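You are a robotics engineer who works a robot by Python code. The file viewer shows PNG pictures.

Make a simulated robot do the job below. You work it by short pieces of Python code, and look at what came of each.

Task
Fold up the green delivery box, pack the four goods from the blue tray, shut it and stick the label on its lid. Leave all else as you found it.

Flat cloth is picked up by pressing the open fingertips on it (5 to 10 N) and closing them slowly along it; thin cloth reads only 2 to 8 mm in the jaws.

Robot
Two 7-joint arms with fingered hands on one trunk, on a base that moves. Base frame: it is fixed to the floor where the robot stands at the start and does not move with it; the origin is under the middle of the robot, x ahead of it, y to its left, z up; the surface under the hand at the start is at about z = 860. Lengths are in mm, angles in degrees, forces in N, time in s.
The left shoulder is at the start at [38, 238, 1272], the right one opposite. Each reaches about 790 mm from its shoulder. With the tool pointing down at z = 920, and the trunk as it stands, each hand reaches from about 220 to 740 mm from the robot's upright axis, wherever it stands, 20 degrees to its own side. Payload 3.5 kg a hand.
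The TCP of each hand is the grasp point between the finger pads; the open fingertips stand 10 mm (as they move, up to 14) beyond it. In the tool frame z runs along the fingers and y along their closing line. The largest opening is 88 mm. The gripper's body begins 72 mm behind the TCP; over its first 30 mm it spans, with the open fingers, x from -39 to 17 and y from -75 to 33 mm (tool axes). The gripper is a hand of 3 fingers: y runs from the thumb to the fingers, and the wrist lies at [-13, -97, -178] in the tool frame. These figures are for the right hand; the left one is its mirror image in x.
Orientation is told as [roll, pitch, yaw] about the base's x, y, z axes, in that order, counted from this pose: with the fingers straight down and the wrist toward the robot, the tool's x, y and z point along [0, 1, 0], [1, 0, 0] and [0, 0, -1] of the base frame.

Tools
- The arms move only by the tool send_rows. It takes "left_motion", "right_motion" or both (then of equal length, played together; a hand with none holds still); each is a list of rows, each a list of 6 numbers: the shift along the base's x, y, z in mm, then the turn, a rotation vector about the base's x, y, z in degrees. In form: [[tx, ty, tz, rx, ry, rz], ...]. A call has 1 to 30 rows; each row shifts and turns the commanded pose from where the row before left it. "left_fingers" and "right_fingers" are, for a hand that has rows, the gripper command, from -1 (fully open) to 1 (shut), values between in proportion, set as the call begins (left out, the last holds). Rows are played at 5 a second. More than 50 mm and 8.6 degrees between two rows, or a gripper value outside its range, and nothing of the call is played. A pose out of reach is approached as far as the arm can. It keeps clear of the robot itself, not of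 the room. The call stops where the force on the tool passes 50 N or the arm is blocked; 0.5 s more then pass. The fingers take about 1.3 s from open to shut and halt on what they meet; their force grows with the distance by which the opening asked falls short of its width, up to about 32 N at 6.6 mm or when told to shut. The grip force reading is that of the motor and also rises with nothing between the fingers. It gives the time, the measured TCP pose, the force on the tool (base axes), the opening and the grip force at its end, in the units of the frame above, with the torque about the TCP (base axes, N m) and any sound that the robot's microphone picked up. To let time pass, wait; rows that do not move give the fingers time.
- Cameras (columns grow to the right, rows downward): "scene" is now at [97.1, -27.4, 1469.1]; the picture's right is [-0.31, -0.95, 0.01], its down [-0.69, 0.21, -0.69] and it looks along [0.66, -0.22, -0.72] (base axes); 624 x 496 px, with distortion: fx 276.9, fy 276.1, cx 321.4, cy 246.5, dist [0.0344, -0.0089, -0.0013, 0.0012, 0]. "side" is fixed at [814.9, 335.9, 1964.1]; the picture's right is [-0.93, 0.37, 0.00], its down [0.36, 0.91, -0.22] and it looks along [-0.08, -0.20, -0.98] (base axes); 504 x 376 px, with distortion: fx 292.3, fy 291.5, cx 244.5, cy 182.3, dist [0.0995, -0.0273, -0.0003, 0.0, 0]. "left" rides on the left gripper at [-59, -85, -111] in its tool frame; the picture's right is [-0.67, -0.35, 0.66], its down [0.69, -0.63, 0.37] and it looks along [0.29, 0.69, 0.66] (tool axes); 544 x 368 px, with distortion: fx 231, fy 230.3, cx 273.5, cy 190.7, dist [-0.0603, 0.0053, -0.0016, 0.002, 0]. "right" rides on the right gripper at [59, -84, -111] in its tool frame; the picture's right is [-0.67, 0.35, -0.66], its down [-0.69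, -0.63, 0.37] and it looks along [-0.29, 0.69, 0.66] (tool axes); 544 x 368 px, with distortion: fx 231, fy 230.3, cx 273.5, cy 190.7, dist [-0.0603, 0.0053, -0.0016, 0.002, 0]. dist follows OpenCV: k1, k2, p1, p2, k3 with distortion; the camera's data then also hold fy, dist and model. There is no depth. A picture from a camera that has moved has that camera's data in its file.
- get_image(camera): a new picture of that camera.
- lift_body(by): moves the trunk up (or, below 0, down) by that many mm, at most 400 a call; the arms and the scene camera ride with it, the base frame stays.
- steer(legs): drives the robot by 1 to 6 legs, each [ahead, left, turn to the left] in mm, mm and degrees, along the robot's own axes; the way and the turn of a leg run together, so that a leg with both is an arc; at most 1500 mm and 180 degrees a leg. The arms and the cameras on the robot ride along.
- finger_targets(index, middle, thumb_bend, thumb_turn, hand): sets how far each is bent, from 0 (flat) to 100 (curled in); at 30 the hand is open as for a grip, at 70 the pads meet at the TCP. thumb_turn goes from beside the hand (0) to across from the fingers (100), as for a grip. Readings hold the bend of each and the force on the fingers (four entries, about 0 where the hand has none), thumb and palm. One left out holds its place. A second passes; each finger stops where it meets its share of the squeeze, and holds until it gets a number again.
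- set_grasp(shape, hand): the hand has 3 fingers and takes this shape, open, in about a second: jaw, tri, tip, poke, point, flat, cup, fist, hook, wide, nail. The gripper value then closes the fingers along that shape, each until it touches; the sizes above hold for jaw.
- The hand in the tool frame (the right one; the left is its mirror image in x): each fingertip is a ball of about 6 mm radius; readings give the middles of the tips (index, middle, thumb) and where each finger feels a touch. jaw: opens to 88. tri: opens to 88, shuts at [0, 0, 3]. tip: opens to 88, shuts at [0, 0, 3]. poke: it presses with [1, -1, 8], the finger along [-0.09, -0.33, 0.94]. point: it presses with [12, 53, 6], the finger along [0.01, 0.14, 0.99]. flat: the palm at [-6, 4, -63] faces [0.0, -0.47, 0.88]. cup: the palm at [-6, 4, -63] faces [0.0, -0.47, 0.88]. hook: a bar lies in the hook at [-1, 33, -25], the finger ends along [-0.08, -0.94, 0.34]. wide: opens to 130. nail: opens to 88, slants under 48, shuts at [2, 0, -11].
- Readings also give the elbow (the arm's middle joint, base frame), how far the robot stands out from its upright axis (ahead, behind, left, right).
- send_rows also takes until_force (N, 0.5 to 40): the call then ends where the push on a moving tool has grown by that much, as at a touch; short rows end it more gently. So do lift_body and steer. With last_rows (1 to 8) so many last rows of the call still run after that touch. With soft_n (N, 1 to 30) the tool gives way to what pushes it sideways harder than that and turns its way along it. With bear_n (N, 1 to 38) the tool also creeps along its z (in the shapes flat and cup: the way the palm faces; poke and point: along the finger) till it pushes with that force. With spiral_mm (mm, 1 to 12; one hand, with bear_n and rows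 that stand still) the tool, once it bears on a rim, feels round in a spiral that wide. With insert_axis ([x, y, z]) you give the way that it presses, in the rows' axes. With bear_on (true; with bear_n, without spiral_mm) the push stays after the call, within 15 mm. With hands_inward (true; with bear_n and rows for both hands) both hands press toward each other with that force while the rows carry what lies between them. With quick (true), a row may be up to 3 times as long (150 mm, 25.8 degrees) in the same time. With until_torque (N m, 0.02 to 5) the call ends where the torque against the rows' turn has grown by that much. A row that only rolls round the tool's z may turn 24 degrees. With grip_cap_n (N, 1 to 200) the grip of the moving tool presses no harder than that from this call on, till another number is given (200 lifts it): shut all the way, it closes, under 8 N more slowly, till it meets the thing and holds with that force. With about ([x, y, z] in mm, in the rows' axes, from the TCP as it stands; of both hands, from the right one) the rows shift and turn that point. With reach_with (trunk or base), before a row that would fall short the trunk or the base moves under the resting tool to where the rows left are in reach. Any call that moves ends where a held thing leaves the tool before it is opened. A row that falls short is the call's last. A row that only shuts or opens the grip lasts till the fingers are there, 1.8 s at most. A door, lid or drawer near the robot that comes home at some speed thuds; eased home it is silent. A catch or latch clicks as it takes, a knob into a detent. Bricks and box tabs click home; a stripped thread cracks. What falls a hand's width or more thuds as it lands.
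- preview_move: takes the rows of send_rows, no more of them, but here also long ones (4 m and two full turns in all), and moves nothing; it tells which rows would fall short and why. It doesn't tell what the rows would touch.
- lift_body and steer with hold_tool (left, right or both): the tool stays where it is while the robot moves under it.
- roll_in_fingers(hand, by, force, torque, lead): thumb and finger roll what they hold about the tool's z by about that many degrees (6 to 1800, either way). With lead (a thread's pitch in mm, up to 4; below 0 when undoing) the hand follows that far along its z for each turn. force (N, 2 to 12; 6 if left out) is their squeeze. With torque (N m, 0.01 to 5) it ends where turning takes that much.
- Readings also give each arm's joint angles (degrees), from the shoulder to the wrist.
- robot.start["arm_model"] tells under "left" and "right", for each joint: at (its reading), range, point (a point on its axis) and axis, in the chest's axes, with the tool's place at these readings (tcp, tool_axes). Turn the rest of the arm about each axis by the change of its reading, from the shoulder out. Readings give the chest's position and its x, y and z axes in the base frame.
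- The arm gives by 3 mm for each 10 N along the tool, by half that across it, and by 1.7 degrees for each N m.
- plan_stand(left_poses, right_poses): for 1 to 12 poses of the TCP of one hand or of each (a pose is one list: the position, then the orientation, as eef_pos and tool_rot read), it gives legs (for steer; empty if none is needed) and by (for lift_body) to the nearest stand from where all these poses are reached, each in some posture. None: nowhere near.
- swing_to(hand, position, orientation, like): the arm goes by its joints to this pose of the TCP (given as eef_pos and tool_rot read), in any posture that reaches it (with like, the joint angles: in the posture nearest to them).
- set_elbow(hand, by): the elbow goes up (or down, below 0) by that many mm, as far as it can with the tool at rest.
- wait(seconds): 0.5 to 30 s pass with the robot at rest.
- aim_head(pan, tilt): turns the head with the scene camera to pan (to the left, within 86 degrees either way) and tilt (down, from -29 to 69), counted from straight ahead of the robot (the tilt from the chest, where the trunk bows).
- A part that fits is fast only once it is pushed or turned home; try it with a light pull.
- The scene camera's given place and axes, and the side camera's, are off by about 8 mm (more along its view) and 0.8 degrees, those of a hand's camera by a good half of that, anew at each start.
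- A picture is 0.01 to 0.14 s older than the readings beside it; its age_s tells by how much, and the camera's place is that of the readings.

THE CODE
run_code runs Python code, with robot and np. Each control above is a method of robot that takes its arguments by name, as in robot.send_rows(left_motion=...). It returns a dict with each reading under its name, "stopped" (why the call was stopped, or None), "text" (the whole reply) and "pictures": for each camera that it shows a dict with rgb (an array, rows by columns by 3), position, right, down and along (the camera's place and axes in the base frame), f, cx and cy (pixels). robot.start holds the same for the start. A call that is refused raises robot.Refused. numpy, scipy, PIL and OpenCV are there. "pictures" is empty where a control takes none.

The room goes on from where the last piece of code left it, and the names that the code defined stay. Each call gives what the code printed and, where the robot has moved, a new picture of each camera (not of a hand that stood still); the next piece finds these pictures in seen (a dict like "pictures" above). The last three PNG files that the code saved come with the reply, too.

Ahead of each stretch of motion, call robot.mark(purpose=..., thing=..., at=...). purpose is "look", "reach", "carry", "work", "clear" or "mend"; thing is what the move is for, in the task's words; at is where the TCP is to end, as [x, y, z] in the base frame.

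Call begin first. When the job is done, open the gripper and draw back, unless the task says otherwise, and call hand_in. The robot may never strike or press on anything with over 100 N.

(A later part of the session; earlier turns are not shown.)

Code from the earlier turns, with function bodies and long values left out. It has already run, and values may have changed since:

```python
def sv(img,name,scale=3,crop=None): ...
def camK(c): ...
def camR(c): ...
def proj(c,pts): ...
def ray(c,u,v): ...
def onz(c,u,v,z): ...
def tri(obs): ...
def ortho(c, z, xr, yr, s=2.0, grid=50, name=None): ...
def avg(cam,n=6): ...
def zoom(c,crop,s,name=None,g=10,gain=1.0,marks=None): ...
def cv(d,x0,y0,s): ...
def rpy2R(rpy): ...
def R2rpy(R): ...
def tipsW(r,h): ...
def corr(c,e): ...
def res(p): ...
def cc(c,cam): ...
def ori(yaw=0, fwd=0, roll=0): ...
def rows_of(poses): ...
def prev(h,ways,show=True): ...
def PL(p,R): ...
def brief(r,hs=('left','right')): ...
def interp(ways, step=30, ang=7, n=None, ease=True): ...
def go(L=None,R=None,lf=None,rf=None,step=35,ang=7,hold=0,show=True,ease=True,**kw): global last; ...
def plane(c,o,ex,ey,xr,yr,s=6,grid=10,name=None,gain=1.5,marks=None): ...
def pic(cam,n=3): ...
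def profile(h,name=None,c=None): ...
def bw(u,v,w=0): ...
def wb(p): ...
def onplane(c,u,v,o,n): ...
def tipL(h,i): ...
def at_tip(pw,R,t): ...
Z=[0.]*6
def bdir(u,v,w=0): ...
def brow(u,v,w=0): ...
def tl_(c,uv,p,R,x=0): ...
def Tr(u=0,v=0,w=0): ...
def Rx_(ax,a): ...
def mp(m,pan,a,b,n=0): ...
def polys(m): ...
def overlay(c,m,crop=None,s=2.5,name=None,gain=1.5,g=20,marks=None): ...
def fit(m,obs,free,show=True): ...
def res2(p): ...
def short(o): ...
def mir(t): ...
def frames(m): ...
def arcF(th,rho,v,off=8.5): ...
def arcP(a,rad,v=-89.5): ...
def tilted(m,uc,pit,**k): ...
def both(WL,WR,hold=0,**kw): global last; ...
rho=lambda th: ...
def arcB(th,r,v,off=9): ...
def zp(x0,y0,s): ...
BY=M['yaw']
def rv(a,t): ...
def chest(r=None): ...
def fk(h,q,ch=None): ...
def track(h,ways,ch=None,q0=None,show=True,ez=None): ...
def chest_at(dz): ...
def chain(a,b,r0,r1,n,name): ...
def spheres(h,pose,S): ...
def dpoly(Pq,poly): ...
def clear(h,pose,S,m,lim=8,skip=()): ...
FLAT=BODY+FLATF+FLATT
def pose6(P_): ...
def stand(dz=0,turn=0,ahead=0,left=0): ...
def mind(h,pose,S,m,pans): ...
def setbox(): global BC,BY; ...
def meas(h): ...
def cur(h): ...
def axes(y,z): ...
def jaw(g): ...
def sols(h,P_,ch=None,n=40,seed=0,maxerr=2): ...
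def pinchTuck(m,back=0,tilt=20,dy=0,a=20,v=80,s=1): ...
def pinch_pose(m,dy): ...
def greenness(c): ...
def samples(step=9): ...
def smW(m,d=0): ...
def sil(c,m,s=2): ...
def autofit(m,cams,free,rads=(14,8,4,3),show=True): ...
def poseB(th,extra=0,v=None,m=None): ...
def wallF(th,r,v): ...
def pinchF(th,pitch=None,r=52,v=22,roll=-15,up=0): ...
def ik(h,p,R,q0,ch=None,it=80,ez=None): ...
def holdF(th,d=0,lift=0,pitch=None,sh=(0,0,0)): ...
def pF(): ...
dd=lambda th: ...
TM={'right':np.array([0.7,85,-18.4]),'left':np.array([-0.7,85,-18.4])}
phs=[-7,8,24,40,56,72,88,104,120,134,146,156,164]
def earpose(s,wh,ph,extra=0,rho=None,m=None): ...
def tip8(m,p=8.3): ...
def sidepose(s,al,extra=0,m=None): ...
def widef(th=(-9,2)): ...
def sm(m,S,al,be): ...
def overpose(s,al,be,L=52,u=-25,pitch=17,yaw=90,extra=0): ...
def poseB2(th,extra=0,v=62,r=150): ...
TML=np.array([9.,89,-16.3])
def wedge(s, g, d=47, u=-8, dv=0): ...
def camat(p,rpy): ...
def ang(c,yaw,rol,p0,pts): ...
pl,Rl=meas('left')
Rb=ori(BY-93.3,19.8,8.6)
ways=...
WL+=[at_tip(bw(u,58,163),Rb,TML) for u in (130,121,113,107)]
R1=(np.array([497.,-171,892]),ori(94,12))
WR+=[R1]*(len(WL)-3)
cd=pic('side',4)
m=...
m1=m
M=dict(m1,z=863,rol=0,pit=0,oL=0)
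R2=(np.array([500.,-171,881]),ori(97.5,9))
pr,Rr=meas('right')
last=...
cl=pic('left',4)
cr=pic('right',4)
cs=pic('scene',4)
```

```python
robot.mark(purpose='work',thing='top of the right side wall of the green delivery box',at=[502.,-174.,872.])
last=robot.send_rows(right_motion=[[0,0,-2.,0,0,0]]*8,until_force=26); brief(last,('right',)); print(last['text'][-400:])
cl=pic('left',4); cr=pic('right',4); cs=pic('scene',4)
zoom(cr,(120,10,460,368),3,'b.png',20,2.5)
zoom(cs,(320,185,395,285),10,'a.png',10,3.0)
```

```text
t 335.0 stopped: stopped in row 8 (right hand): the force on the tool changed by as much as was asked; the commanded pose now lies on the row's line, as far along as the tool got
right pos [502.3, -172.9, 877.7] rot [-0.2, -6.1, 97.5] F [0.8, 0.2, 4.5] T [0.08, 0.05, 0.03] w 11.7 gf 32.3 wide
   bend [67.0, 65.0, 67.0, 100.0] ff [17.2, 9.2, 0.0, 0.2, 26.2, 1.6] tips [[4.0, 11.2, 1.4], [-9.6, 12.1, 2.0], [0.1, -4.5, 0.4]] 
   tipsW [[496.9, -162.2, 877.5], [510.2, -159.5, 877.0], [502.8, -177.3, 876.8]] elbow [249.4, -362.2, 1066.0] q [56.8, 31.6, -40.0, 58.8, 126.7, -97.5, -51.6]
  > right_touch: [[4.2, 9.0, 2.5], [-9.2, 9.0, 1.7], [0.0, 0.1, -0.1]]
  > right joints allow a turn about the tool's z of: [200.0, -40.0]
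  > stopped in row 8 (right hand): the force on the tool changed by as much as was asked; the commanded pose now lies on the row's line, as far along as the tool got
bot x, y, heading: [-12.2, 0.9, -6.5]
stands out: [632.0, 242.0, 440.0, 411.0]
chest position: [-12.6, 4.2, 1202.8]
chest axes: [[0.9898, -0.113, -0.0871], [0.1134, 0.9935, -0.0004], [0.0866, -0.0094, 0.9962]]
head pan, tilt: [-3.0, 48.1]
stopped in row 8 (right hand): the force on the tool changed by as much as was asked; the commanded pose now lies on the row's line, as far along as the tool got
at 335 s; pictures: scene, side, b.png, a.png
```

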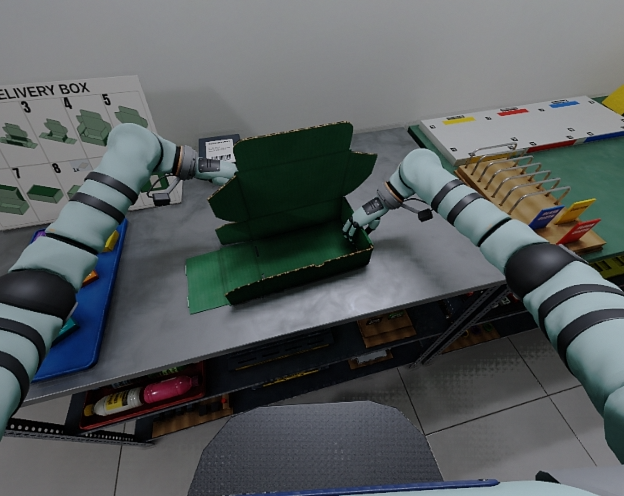

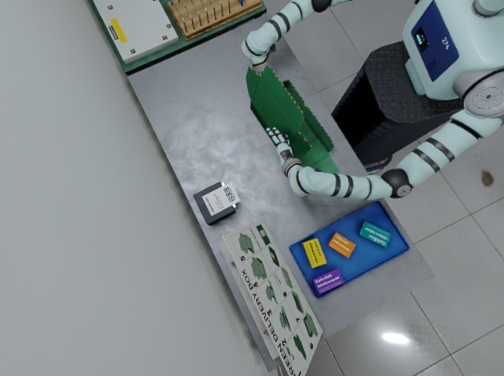

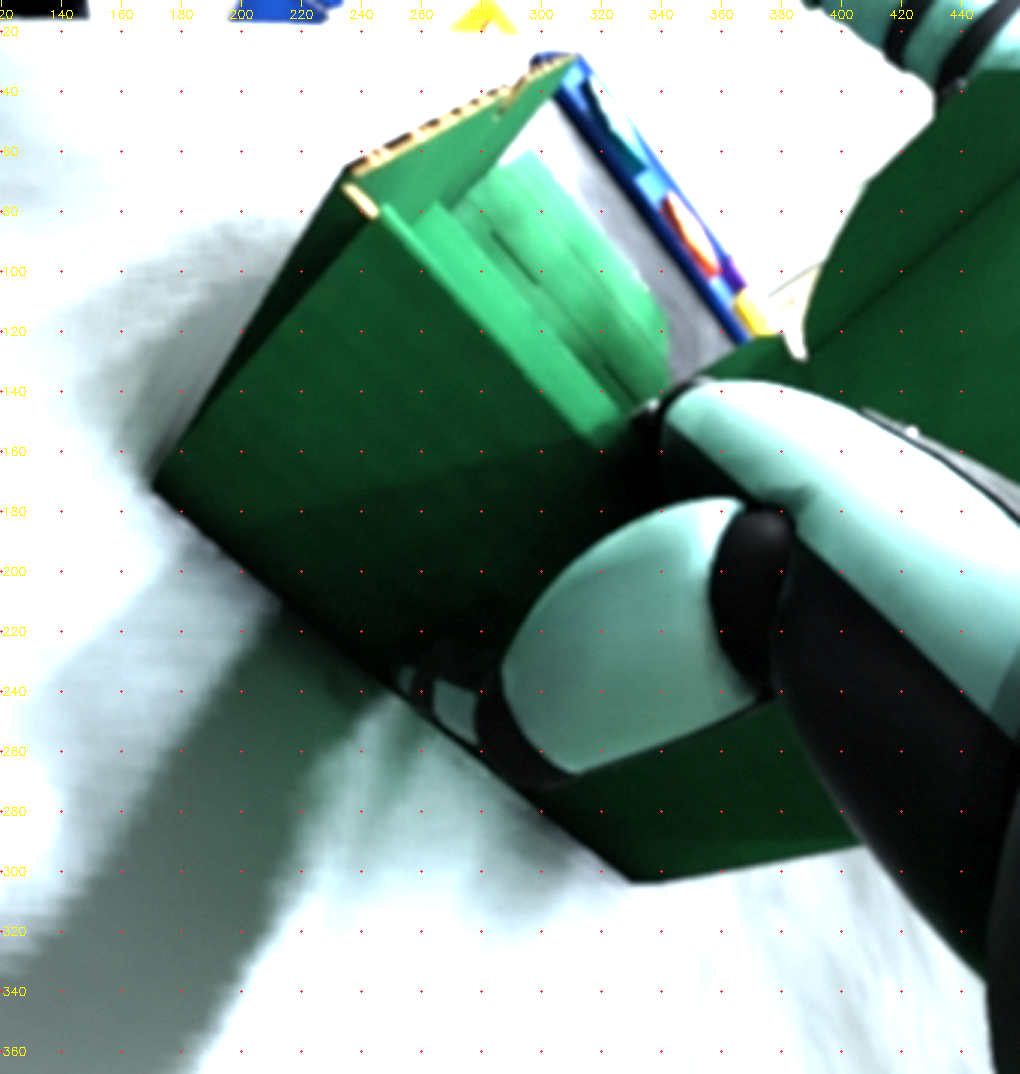

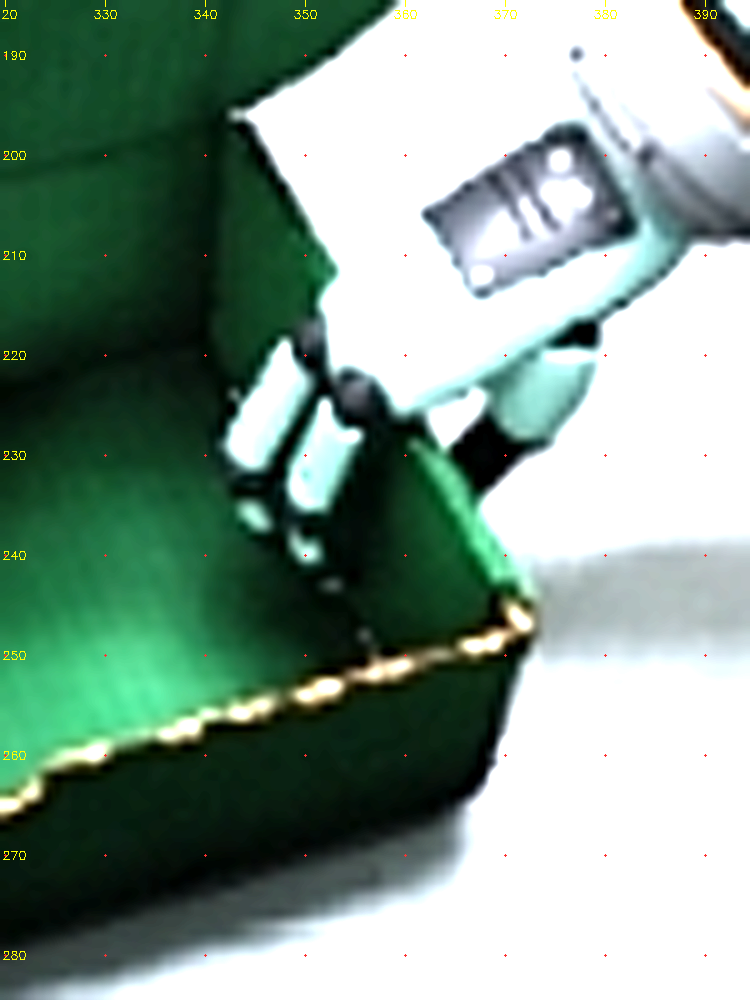

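```python
print(last['text']); print([k for k in last if 'sound' in k.lower() or 'mic' in k.lower()])
cd=pic('side',4); cs=pic('scene',10); cl=pic('left',4); cr=pic('right',8)
m=autofit(dict(M,y=-50,rol=3,z=869,sR=85,iR=92,oR=90),[cs,cd,cr,cl],['x','y','z','rol','pit','yaw','F','B','lid','wL','wR','eBL','oL'],(12,8,5,3,2))
overlay(cs,m,(325,190,385,275),12,'a.png',4.0,10)
zoom(cs,(325,190,385,275),12,'b.png',10,6.0)
zoom(cr,(220,50,340,170),9,'c.png',10,2.2)
m1=m
```

```text
clock: 335.0
left_eef_pos: [593.9, 80.0, 976.9]
left_tool_rot: [9.1, -19.7, -91.8]
left_ft_force: [-0.5, -0.9, -0.3]
left_torque: [0.03, 0.0, -0.01]
left_gripper_width: 80.4
left_gripper_force: 0.1
left_shape: flat
left_bend: [1.0, 1.0, 32.0, 0.0]
left_finger forces: [0.0, 0.0, 0.0, 0.1, 0.0, 0.1]
left_fingertips: [[-9.0, 80.7, -20.3], [9.1, 85.4, -11.9], [-34.0, 47.9, -40.4]]
left_joint angles: [53.3, 35.9, -23.0, 66.8, 120.9, -84.9, -45.7]
left_elbow: [317.0, 334.2, 1065.5]
right_eef_pos: [502.3, -172.9, 877.7]
right_tool_rot: [-0.2, -6.1, 97.5]
right_ft_force: [0.8, 0.2, 4.5]
right_torque: [0.08, 0.05, 0.03]
right_gripper_width: 11.7
right_gripper_force: 32.3
right_shape: wide
right_bend: [67.0, 65.0, 67.0, 100.0]
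right_finger forces: [17.2, 9.2, 0.0, 0.2, 26.2, 1.6]
right_fingertips: [[4.0, 11.2, 1.4], [-9.6, 12.1, 2.0], [0.1, -4.5, 0.4]]
right_touch: [[4.2, 9.0, 2.5], [-9.2, 9.0, 1.7], [0.0, 0.1, -0.1]]
right_joint angles: [56.8, 31.6, -40.0, 58.8, 126.7, -97.5, -51.6]
right_elbow: [249.4, -362.2, 1066.0]
right joints allow a turn about the tool's z of: [200.0, -40.0]
trunk travel left (down, up): [-278.0, 176.0]
robot x, y, heading: [-12.2, 0.9, -6.5]
stands out: [632.0, 242.0, 440.0, 411.0]
chest position: [-12.6, 4.2, 1202.8]
chest axes: [[0.9898, -0.113, -0.0871], [0.1134, 0.9935, -0.0004], [0.0866, -0.0094, 0.9962]]
head pan, tilt: [-3.0, 48.1]
stopped in row 8 (right hand): the force on the tool changed by as much as was asked; the commanded pose now lies on the row's line, as far along as the tool got
[]
{'x': 493.7, 'y': -50.3, 'z': 862.1, 'rol': -0.1, 'pit': 0.9, 'yaw': 9.6, 'F': 85.7, 'B': 89.4, 'lid': 12.3, 'wL': 21.5, 'wR': 0.5, 'eBL': -5.2, 'oL': 1.6} n 613 med 0.52
at 335 s; pictures: a.png, b.png, c.png
```

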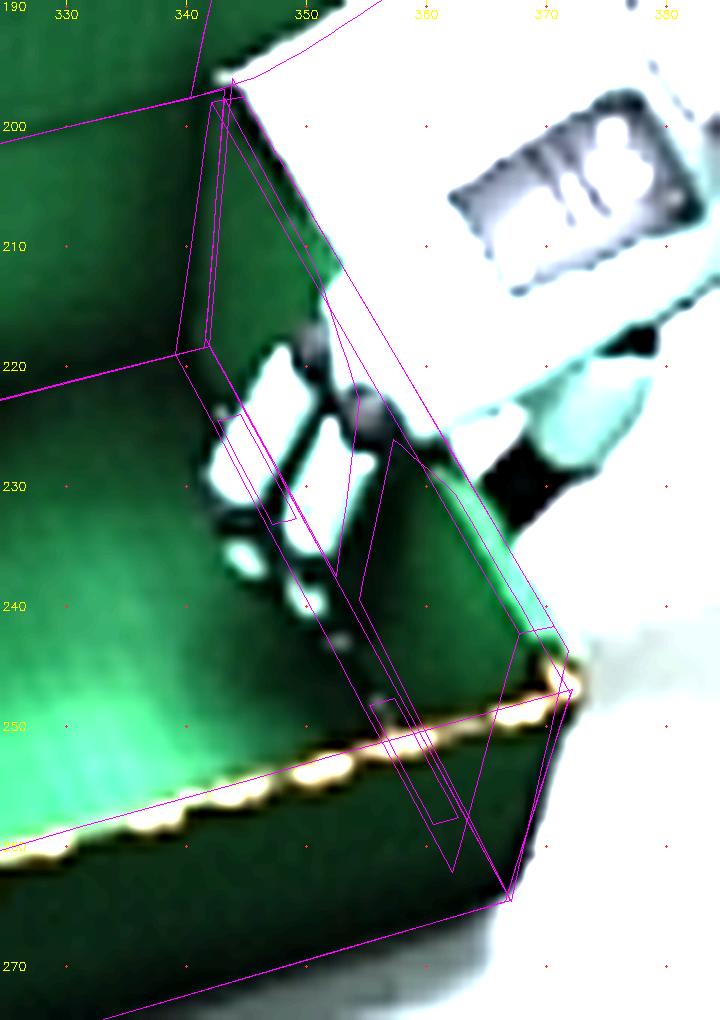

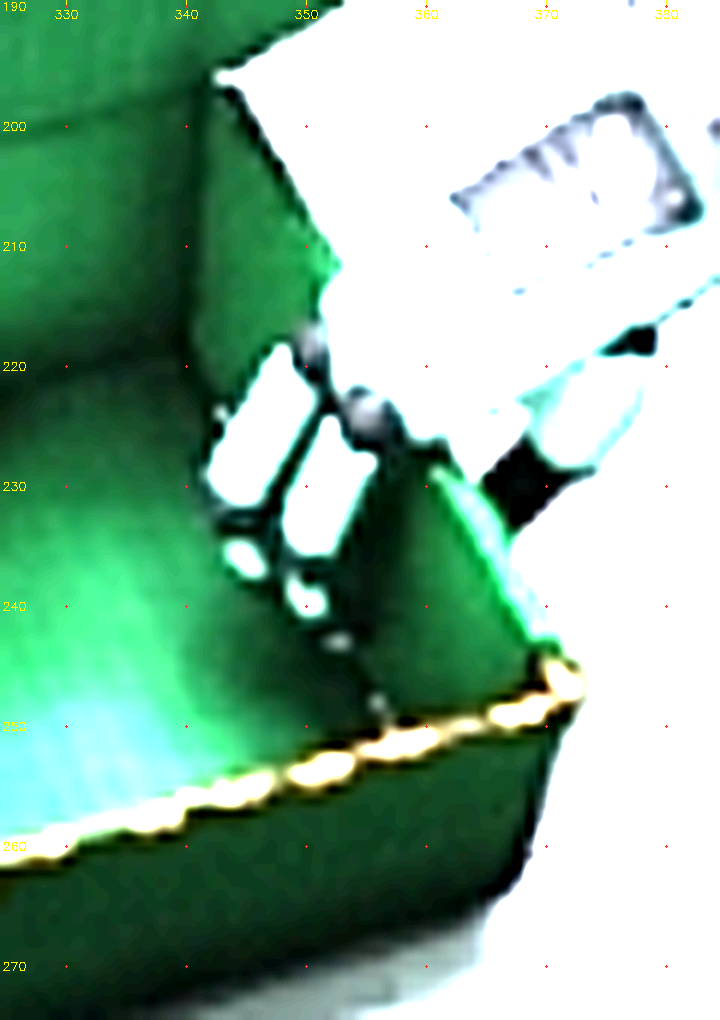

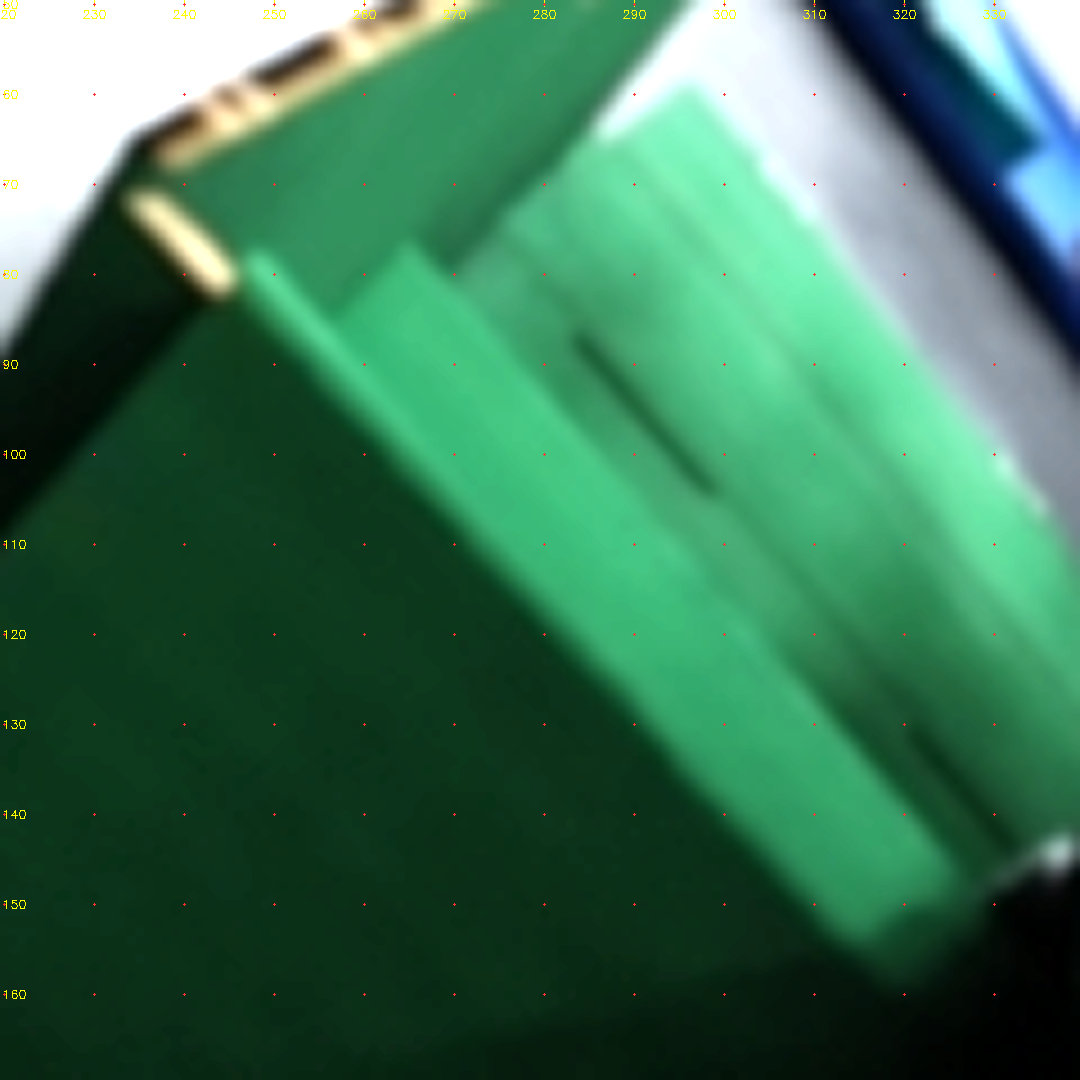

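```python
STD=('clock','trunk travel','robot x','stands out','chest ','head pan')
KEYS=('eef_pos','tool_rot','ft_force','torque','gripper_width','gripper_force','shape','bend','finger forces','fingertips','joint angles','elbow')
def brief(r,hs=('left','right')):
    print('t',r.get('clock'),'stopped:',r['stopped'])
    for h in hs:
        print(h,'pos',r[h+'_eef_pos'],'rot',r[h+'_tool_rot'],'F',r[h+'_ft_force'],'T',r[h+'_torque'],'w',r[h+'_gripper_width'],'gf',r[h+'_gripper_force'],r[h+'_shape'])
        print('   bend',r[h+'_bend'],'ff',r[h+'_finger forces'],'tips',r[h+'_fingertips'],'\n   tipsW',np.round(tipsW(r,h),1).tolist(),'elbow',r[h+'_elbow'],'q',r[h+'_joint angles'])
    for ln in r['text'].split('\n'):
        if ln.startswith(STD) or any(ln.startswith(h+'_'+k+':') for h in('left','right') for k in KEYS) or 'joints allow' in ln or ln.startswith('stopped in'): continue
        print('  >',ln)
M=dict(m1,z=863,rol=0,pit=0,oL=0,B=88,lid=12,eBL=-4,eFL=0); setbox()
print(phs)
for wh in 'BF':
  for ph in (-4,20,45,70,90,110,130,145,160):
    P_=earpose(1,wh,ph); m=dict(M); m['e'+wh+'L']=ph
    if wh=='F': m['eBL']=87
    print(wh,ph,np.round(wb(P_[0]+P_[1]@TM['left'])),clear('left',P_,FLAT,m,8))
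```

```text
[-7, 8, 24, 40, 56, 72, 88, 104, 120, 134, 146, 156, 164]
B -4 [110. 174.  27.] {'index-eBL': 0}
B 20 [ 79. 178.  29.] {'index-eBL': 0}
B 45 [ 53. 168.  29.] {'index-eBL': 0}
B 70 [ 34. 148.  30.] {'index-eBL': 0, 'middle-eBL': 3}
B 90 [ 29. 131.  30.] {'index-eBL': 4, 'middle-eBL': 0}
B 110 [ 26. 116.  30.] {'middle-eBL': 0}
B 130 [28. 98. 30.] {'middle-eBL': 0}
B 145 [33. 85. 30.] {'middle-eBL': 0}
B 160 [43. 74. 30.] {'middle-eBL': 0}
F -4 [-106.  174.   46.] {'middle-eFL': 0}
F 20 [-82. 178.  47.] {'middle-eFL': 0}
F 45 [-58. 171.  49.] {'middle-eFL': 0}
F 70 [-39. 153.  51.] {'middle-eFL': 0}
F 90 [-31. 134.  51.] {'middle-eFL': 0}
F 110 [-29. 113.  51.] {'index-eFL': 6, 'middle-eFL': 0}
F 130 [-36.  92.  51.] {'middle-eFL': 0, 'index-eFL': 0}
F 145 [-42.  81.  50.] {'index-eFL': 0, 'middle-eFL': 4}
F 160 [-52.  71.  50.] {'middle-eFL': 8, 'index-eFL': 0}
at 335 s; pictures: none, as the robot has not moved
```

```python
pl,Rl=meas('left'); print(np.round(wb(pl+Rl@TML)))
E0=earpose(1,'B',-4,extra=6)
ways=[at_tip(bw(136,120,158),ori(BY-94,18,6),TML),at_tip(bw(138,182,125),ori(BY-86,14,2),TML),at_tip(bw(130,184,55),ori(BY-78,9),TML),E0]
print([clear('left',P_,FLAT,M,9) for P_ in interp([(pl,Rl)]+ways,15,7)])
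EB=[earpose(1,'B',ph) for ph in phs[1:]]
track('left',ways+EB[::2]+EB[-1:])
print(short(prev('left',ways+EB,False)))
```

```text
[111.  34. 164.]
[{'thumb-lid': -1, 'thumb-wL': 5}, {'thumb-lid': 1, 'thumb-wL': 5}, {'thumb-lid': 4, 'thumb-wL': 5}, {'thumb-lid': 8, 'thumb-wL': 8}, {}, {}, {}, {}, {}, {}, {}, {}, {}, {}, {}, {}, {}, {}, {}, {'index-eBL': 8}, {'thumb-eBL': 9, 'index-eBL': 6}]
[595 170 974] q [ 50  44 -20  65 127 -90 -46] err 0 0.0 elb [ 301  376 1076] wr [ 579  316 1114]
[572 231 947] q [ 41  51 -18  71 125 -87 -40] err 0 0.0 elb [ 266  417 1069] wr [ 547  366 1096]
[551 229 884] q [ 34  50 -21  77 113 -76 -35] err 0 0.0 elb [ 240  423 1044] wr [ 518  348 1045]
[547 215 857] q [ 33  47 -22  78 107 -72 -34] err 0 0.0 elb [ 236  415 1030] wr [ 511  331 1019]
[524 216 857] q [ 28  49 -22  85 106 -70 -31] err 0 0.0 elb [ 217  429 1028] wr [ 487  331 1020]
[490 203 859] q [ 23  52 -22  95 102 -67 -26] err 0 0.0 elb [ 194  444 1026] wr [ 453  319 1021]
[471 175 860] q [ 23  51 -24 100  97 -66 -20] err 0 0.0 elb [ 191  441 1021] wr [ 436  291 1022]
[471 149 860] q [ 25  49 -26 100  96 -66 -19] err 0 0.0 elb [ 203  429 1016] wr [ 440  266 1022]
[481 126 860] q [ 29  45 -29  97  96 -68 -20] err 0 0.0 elb [ 222  411 1013] wr [ 456  244 1022]
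[499 111 859] q [ 33  43 -30  91  98 -70 -23] err 0 0.0 elb [ 240  392 1014] wr [ 477  230 1022]
[506 106 859] q [ 35  41 -30  89  99 -70 -24] err 0 0.0 elb [ 247  386 1015] wr [ 486  226 1022]
every row is in reach
at 335 s; pictures: scene, side
```

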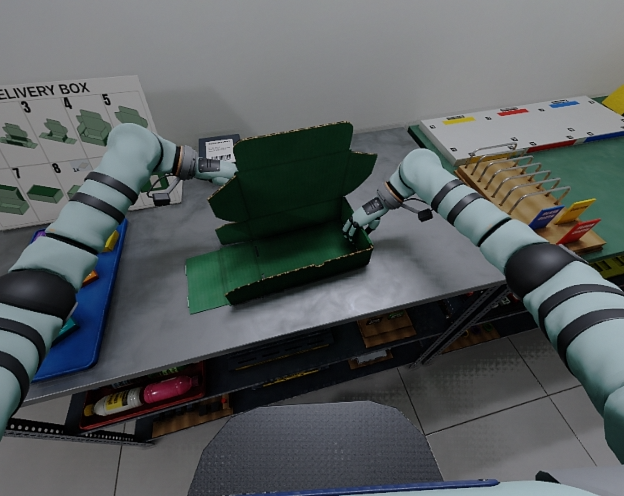

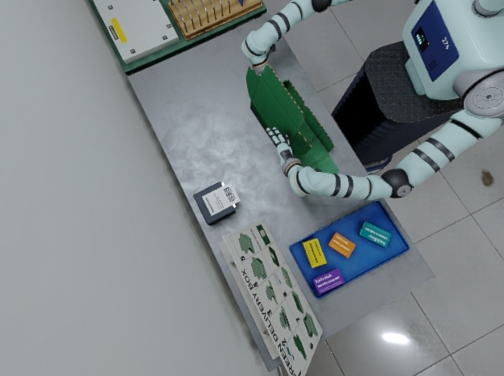

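```python
WL=interp([(pl,Rl)]+ways,30,7)[1:]
robot.mark(purpose='reach',thing='back left ear of the green delivery box',at=[float(x) for x in E0[0]])
rr=[[0,0,-1.,0,0,0]]*3+[Z]*(len(WL)-3)
last=robot.send_rows(left_motion=rows_of([(pl,Rl)]+WL),right_motion=rr); brief(last,('right',))
robot.mark(purpose='work',thing='back left ear of the green delivery box',at=[float(x) for x in EB[-1][0]])
if not last['stopped']:
    last=robot.send_rows(left_motion=rows_of([E0]+EB)); brief(last)
cd=pic('side',3); cs=pic('scene',4); cl=pic('left',4); cr=pic('right',3)
m=autofit(dict(M,eBL=160),[cs,cd,cr],['x','y','yaw','F','B','lid','wL','wR'],(8,5,3))
overlay(cs,m,(170,100,420,330),4.2,'a.png',2.0)
overlay(cl,m,(100,0,544,368),2.4,'c.png',2.0)
m1=m
```

```text
t 337.4 stopped: None
right pos [502.0, -172.7, 877.3] rot [-0.2, -6.2, 97.4] F [1.5, -1.3, 8.8] T [0.12, 0.09, 0.06] w 11.6 gf 32.0 wide
   bend [67.0, 65.0, 67.0, 100.0] ff [17.2, 9.4, 0.0, 0.0, 27.7, 3.0] tips [[4.0, 11.2, 1.4], [-9.6, 12.1, 2.0], [0.1, -4.5, 0.4]] 
   tipsW [[496.6, -162.0, 877.1], [510.0, -159.3, 876.7], [502.5, -177.1, 876.4]] elbow [247.3, -363.1, 1064.5] q [56.8, 31.5, -39.9, 58.6, 126.7, -97.4, -51.8]
  > right_touch: [[4.2, 9.5, 1.6], [-10.1, 9.2, 1.7], [0.5, -0.3, -0.8]]
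t 340.4 stopped: None
left pos [504.8, 108.0, 857.9] rot [0.1, -8.3, -74.6] F [-0.8, -0.1, -0.2] T [0.03, -0.03, -0.05] w 80.4 gf 0.1 flat
   bend [1.0, 0.0, 32.0, 0.0] ff [0.0, 0.7, 0.1, 0.0, 0.0, 0.0] tips [[-9.7, 81.2, -20.8], [9.0, 90.2, -20.7], [-34.0, 47.9, -40.4]] 
   tipsW [[516.0, 30.8, 890.2], [536.4, 27.2, 891.4], [483.0, 58.9, 904.7]] elbow [243.5, 389.3, 1016.1] q [34.6, 41.7, -30.3, 89.6, 98.3, -69.8, -23.5]
right pos [501.8, -175.0, 876.8] rot [-0.2, -6.4, 97.6] F [1.3, 0.9, 9.7] T [0.09, 0.04, 0.01] w 11.8 gf 31.7 wide
   bend [67.0, 65.0, 67.0, 100.0] ff [17.4, 10.3, 0.1, 0.0, 27.2, 3.6] tips [[4.0, 11.2, 1.4], [-9.6, 12.1, 2.0], [0.1, -4.5, 0.4]] 
   tipsW [[496.3, -164.3, 876.6], [509.7, -161.6, 876.2], [502.3, -179.4, 875.9]] elbow [247.3, -363.1, 1064.5] q [56.8, 31.4, -40.0, 58.5, 126.7, -97.4, -51.9]
  > left_touch: [-, [13.2, 95.1, -19.2], -]
  > right_touch: [[3.7, 9.2, 1.6], [-9.3, 9.0, 2.3], [0.0, -0.1, 0.4]]
{'x': 491.2, 'y': -48.9, 'yaw': 10.6, 'F': 86.0, 'B': 82.9, 'lid': 20.3, 'wL': 25.5, 'wR': 3.7} n 550 med 0.93
at 341 s; pictures: scene, left, side, a.png, c.png
```

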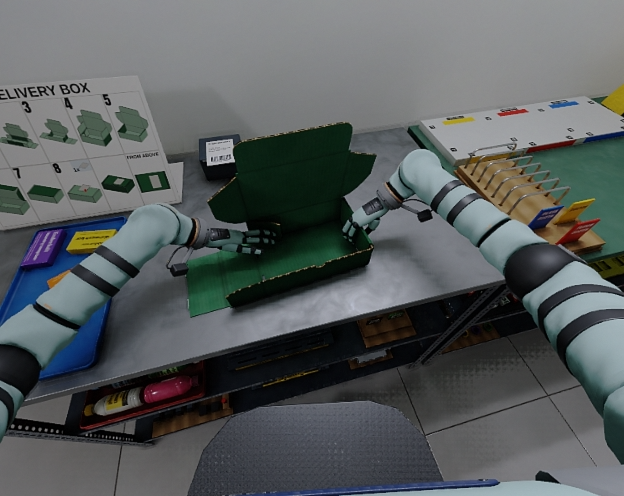

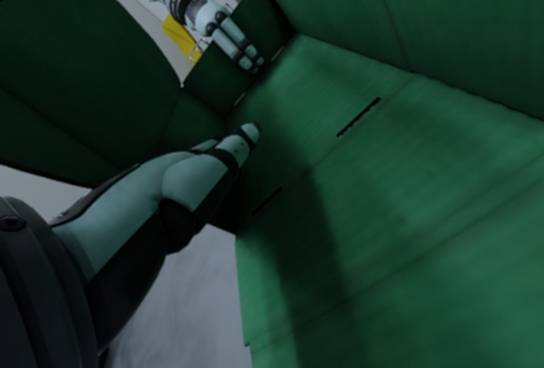

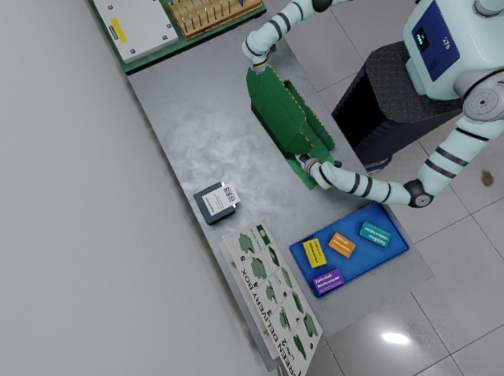

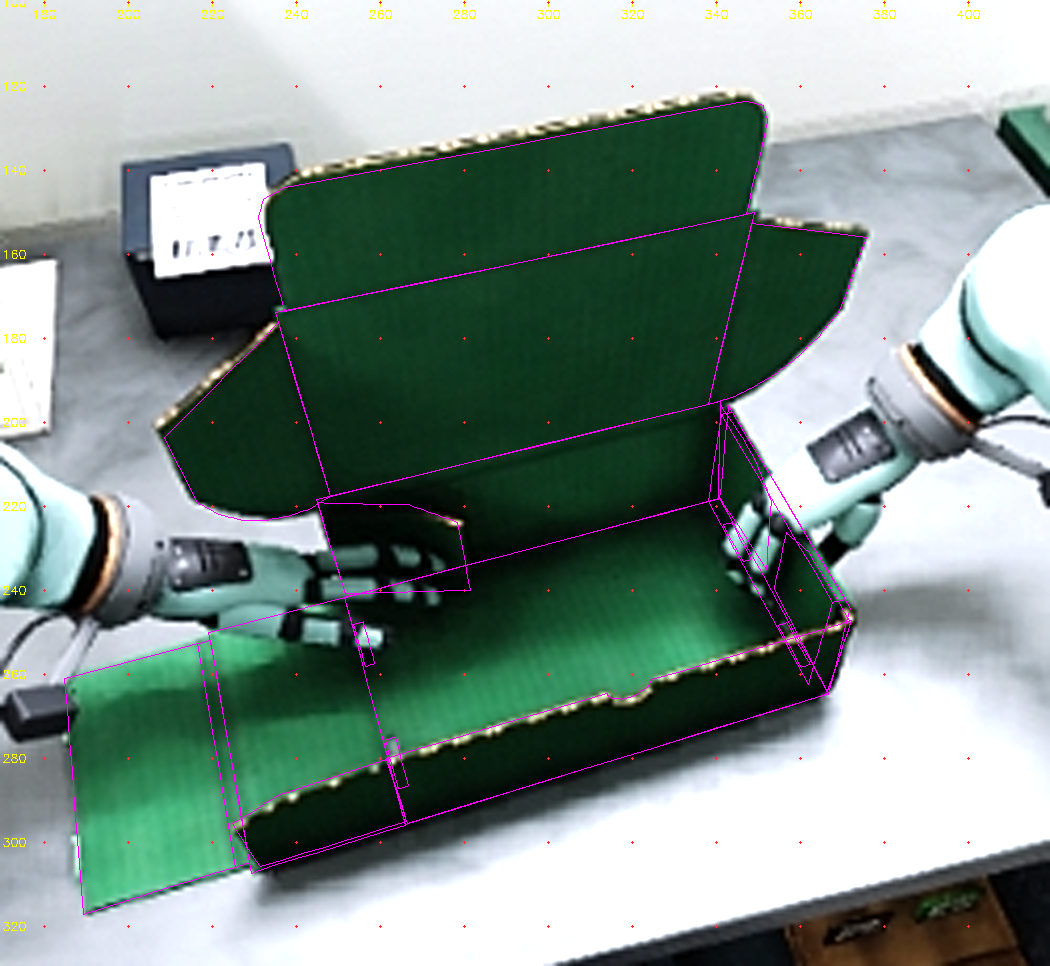

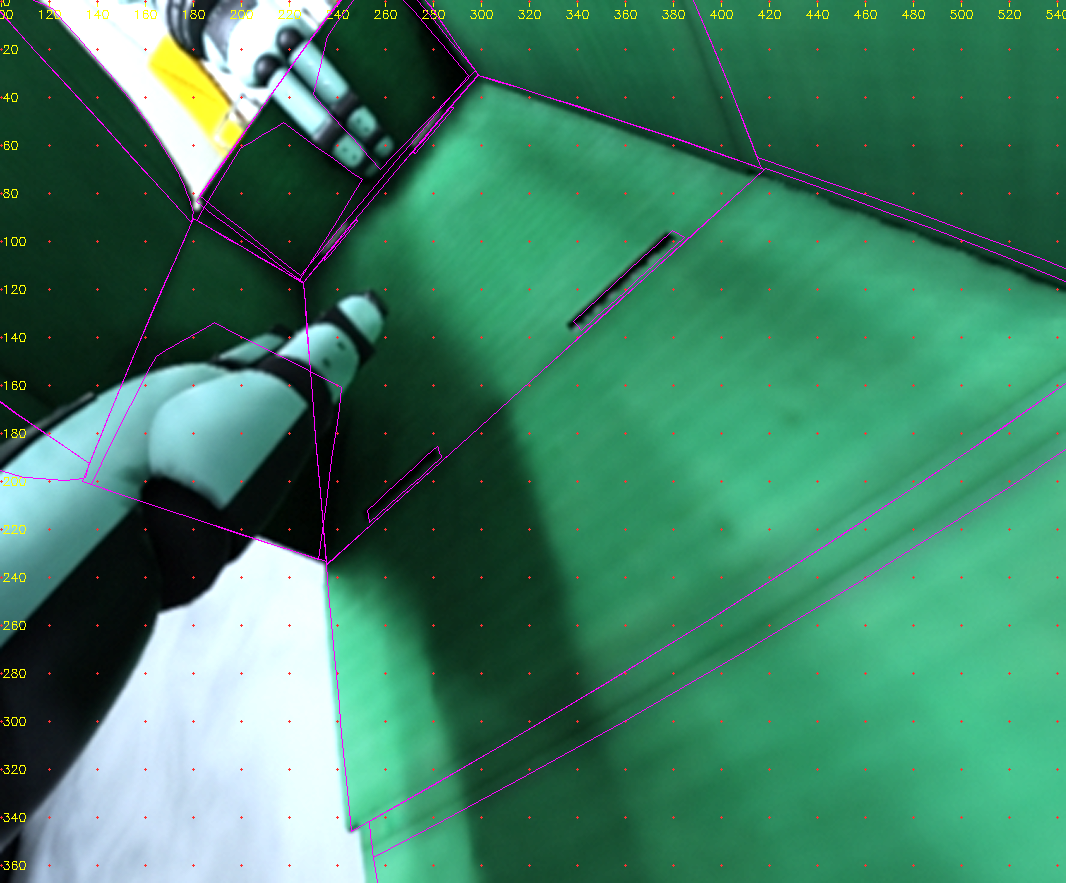

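```python
cl=pic('left',12)
zoom(cl,(205,20,315,130),9,'a.png',10,4.5)
zoom(cl,(320,80,400,150),10,'b.png',10,2.5)
print(cl['position'], wb(cl['position']))
```

```text
[421.4 182.8 956.6] [-32.3 241.9  97.1]
at 341 s; pictures: a.png, b.png
```

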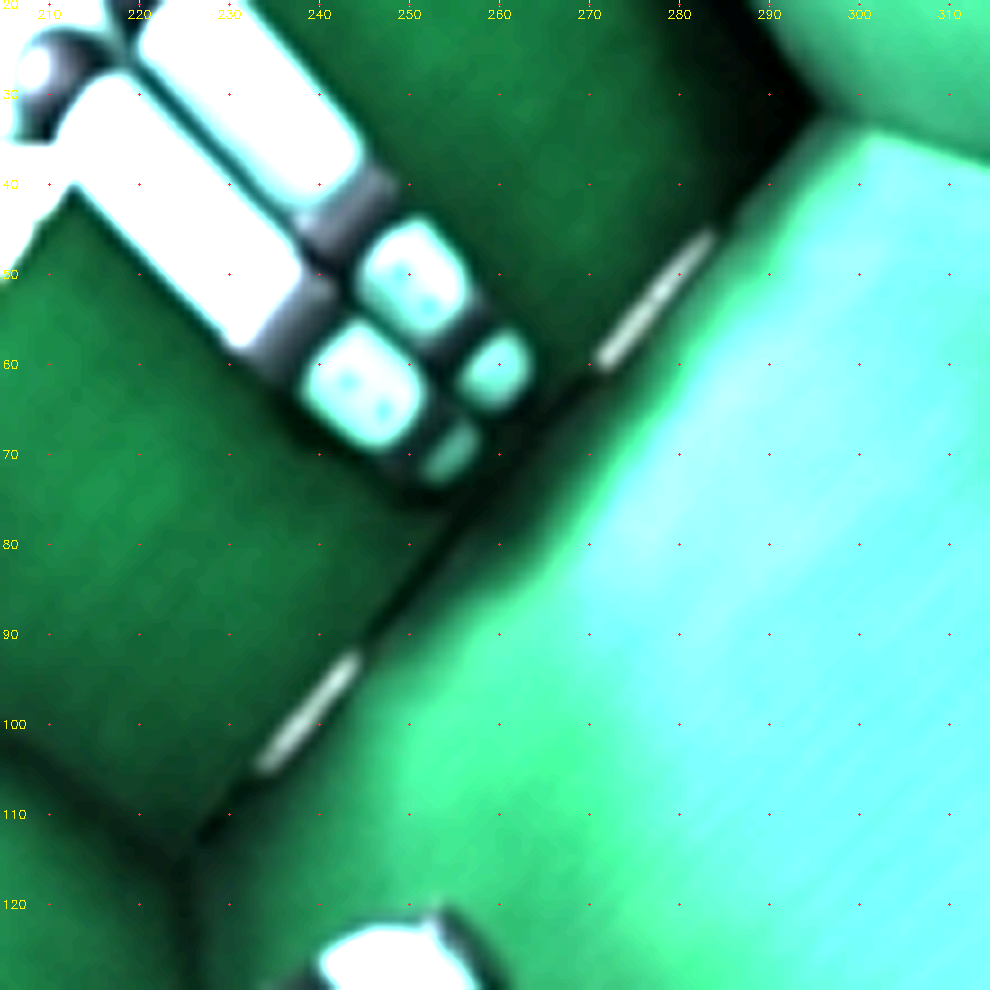

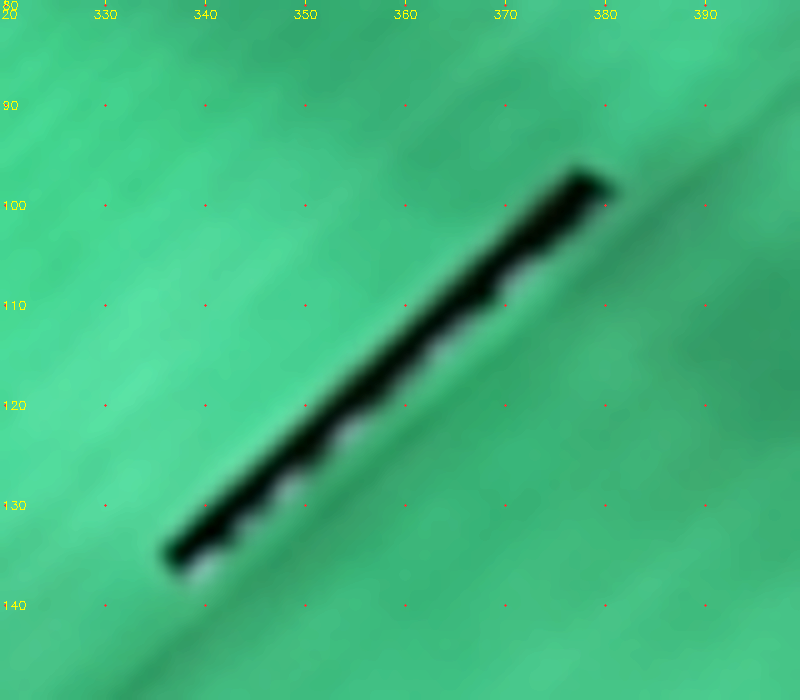

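```python
M=dict(M,x=492.5,y=-49.5,yaw=10.2,B=87,lid=16,wL=24,eBL=87); setbox()
pl,Rl=meas('left'); Rw=ori(BY-90,16)
ways=[at_tip(bw(36,105,30),ori(BY-84,9),TML),at_tip(bw(26,146,38),ori(BY-86,10),TML),at_tip(bw(10,154,85),ori(BY-88,13),TML),at_tip(bw(14,150,152),Rw,TML),at_tip(bw(45,148,160),Rw,TML)]
print([clear('left',P_,FLAT,dict(M,eBL=160),7) for P_ in interp([(pl,Rl)]+ways,15,7)])
push=[at_tip(bw(u,148,160),Rw,TML) for u in (62,78,92,104,112)]
track('left',ways+push[-1:])
WL=interp([(pl,Rl)]+ways,26,7)[1:]+push
robot.mark(purpose='work',thing='left wing and lid of the green delivery box (bend back, clear of the side wall)',at=[float(x) for x in push[-1][0]])
last=robot.send_rows(left_motion=rows_of([(pl,Rl)]+WL)); brief(last)
cd=pic('side',3); cs=pic('scene',4); cl=pic('left',4); cr=pic('right',3)
m=autofit(dict(M,lid=-12,wL=-10),[cs,cd],['lid','wL','wR'],(20,12,8,5,3))
m=autofit(m,[cs,cd,cr],['x','y','yaw','F','B','lid','wL','wR'],(8,5,3))
overlay(cs,m,(170,70,420,330),4,'a.png',2.0)
overlay(cl,m,(100,0,544,368),2.4,'c.png',2.0)
m1=m
```

```text
[{'middle-eBL': -4}, {'middle-eBL': 4}, {}, {}, {}, {}, {}, {}, {}, {}, {}, {}, {}, {}, {}, {}, {'middle-wL': 6}, {'middle-wL': -4}, {'middle-wL': -8, 'index-wL': 3}]
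[477 140 859] q [ 28  47 -27  96 101 -69 -25] err 0 0.0 elb [ 214  419 1015] wr [ 455  262 1020]
[463 179 866] q [ 23  52 -23  98 108 -70 -31] err 0 0.0 elb [ 193  444 1025] wr [ 444  304 1024]
[449 183 909] q [ 22  56 -19 104 115 -72 -30] err 0 0.0 elb [ 185  462 1042] wr [ 433  317 1060]
[457 179 971] q [ 26  60 -17 105 124 -75 -27] err 0 0.0 elb [ 202  469 1067] wr [ 444  321 1116]
[487 182 979] q [ 32  58 -19  98 126 -78 -29] err 0 0.0 elb [ 225  456 1072] wr [ 475  325 1124]
[553 194 979] q [ 43  53 -22  78 130 -86 -35] err 0 0.0 elb [ 270  421 1081] wr [ 541  336 1124]
t 344.0 stopped: None
left pos [553.9, 193.3, 979.3] rot [0.2, -15.5, -79.9] F [-0.7, 0.1, -0.1] T [0.03, -0.04, -0.13] w 80.4 gf 0.0 flat
   bend [1.0, 1.0, 32.0, 0.0] ff [0.1, 1.2, 0.0, 0.0, 0.0, 0.0] tips [[-9.7, 81.2, -20.8], [9.0, 88.0, -17.2], [-34.0, 47.9, -40.4]] 
   tipsW [[557.0, 120.0, 1021.0], [576.8, 115.9, 1019.4], [526.5, 152.5, 1030.9]] elbow [270.9, 421.2, 1081.7] q [43.6, 52.8, -22.0, 78.7, 129.1, -86.0, -34.0]
right pos [501.6, -174.7, 876.6] rot [-0.1, -6.2, 97.5] F [0.9, -0.3, 8.8] T [0.1, 0.0, 0.0] w 11.9 gf 32.1 wide
   bend [66.0, 67.0, 67.0, 100.0] ff [19.1, 8.0, 0.1, 0.1, 25.8, 3.8] tips [[4.0, 11.7, 2.2], [-9.4, 10.9, 2.4], [2.3, -3.5, 0.7]] 
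   tipsW [[496.1, -163.5, 875.7], [509.5, -162.5, 875.4], [499.8, -178.4, 875.5]] elbow [248.0, -362.5, 1067.0] q [56.7, 31.4, -40.0, 58.7, 126.5, -97.2, -51.9]
  > left_touch: [-, [12.7, 90.7, -16.7], -]
  > right_touch: [[4.0, 8.7, 2.2], [-8.2, 7.6, 1.7], [2.0, 0.8, 0.4]]
{'lid': 3.6, 'wL': -50.3, 'wR': 10.4} n 206 med 1.0
{'x': 506.0, 'y': -48.0, 'yaw': 2.4, 'F': 86.7, 'B': 88.1, 'lid': 4.4, 'wL': -3.0, 'wR': 0.4} n 517 med 0.6
at 344 s; pictures: scene, left, side, a.png, c.png
```

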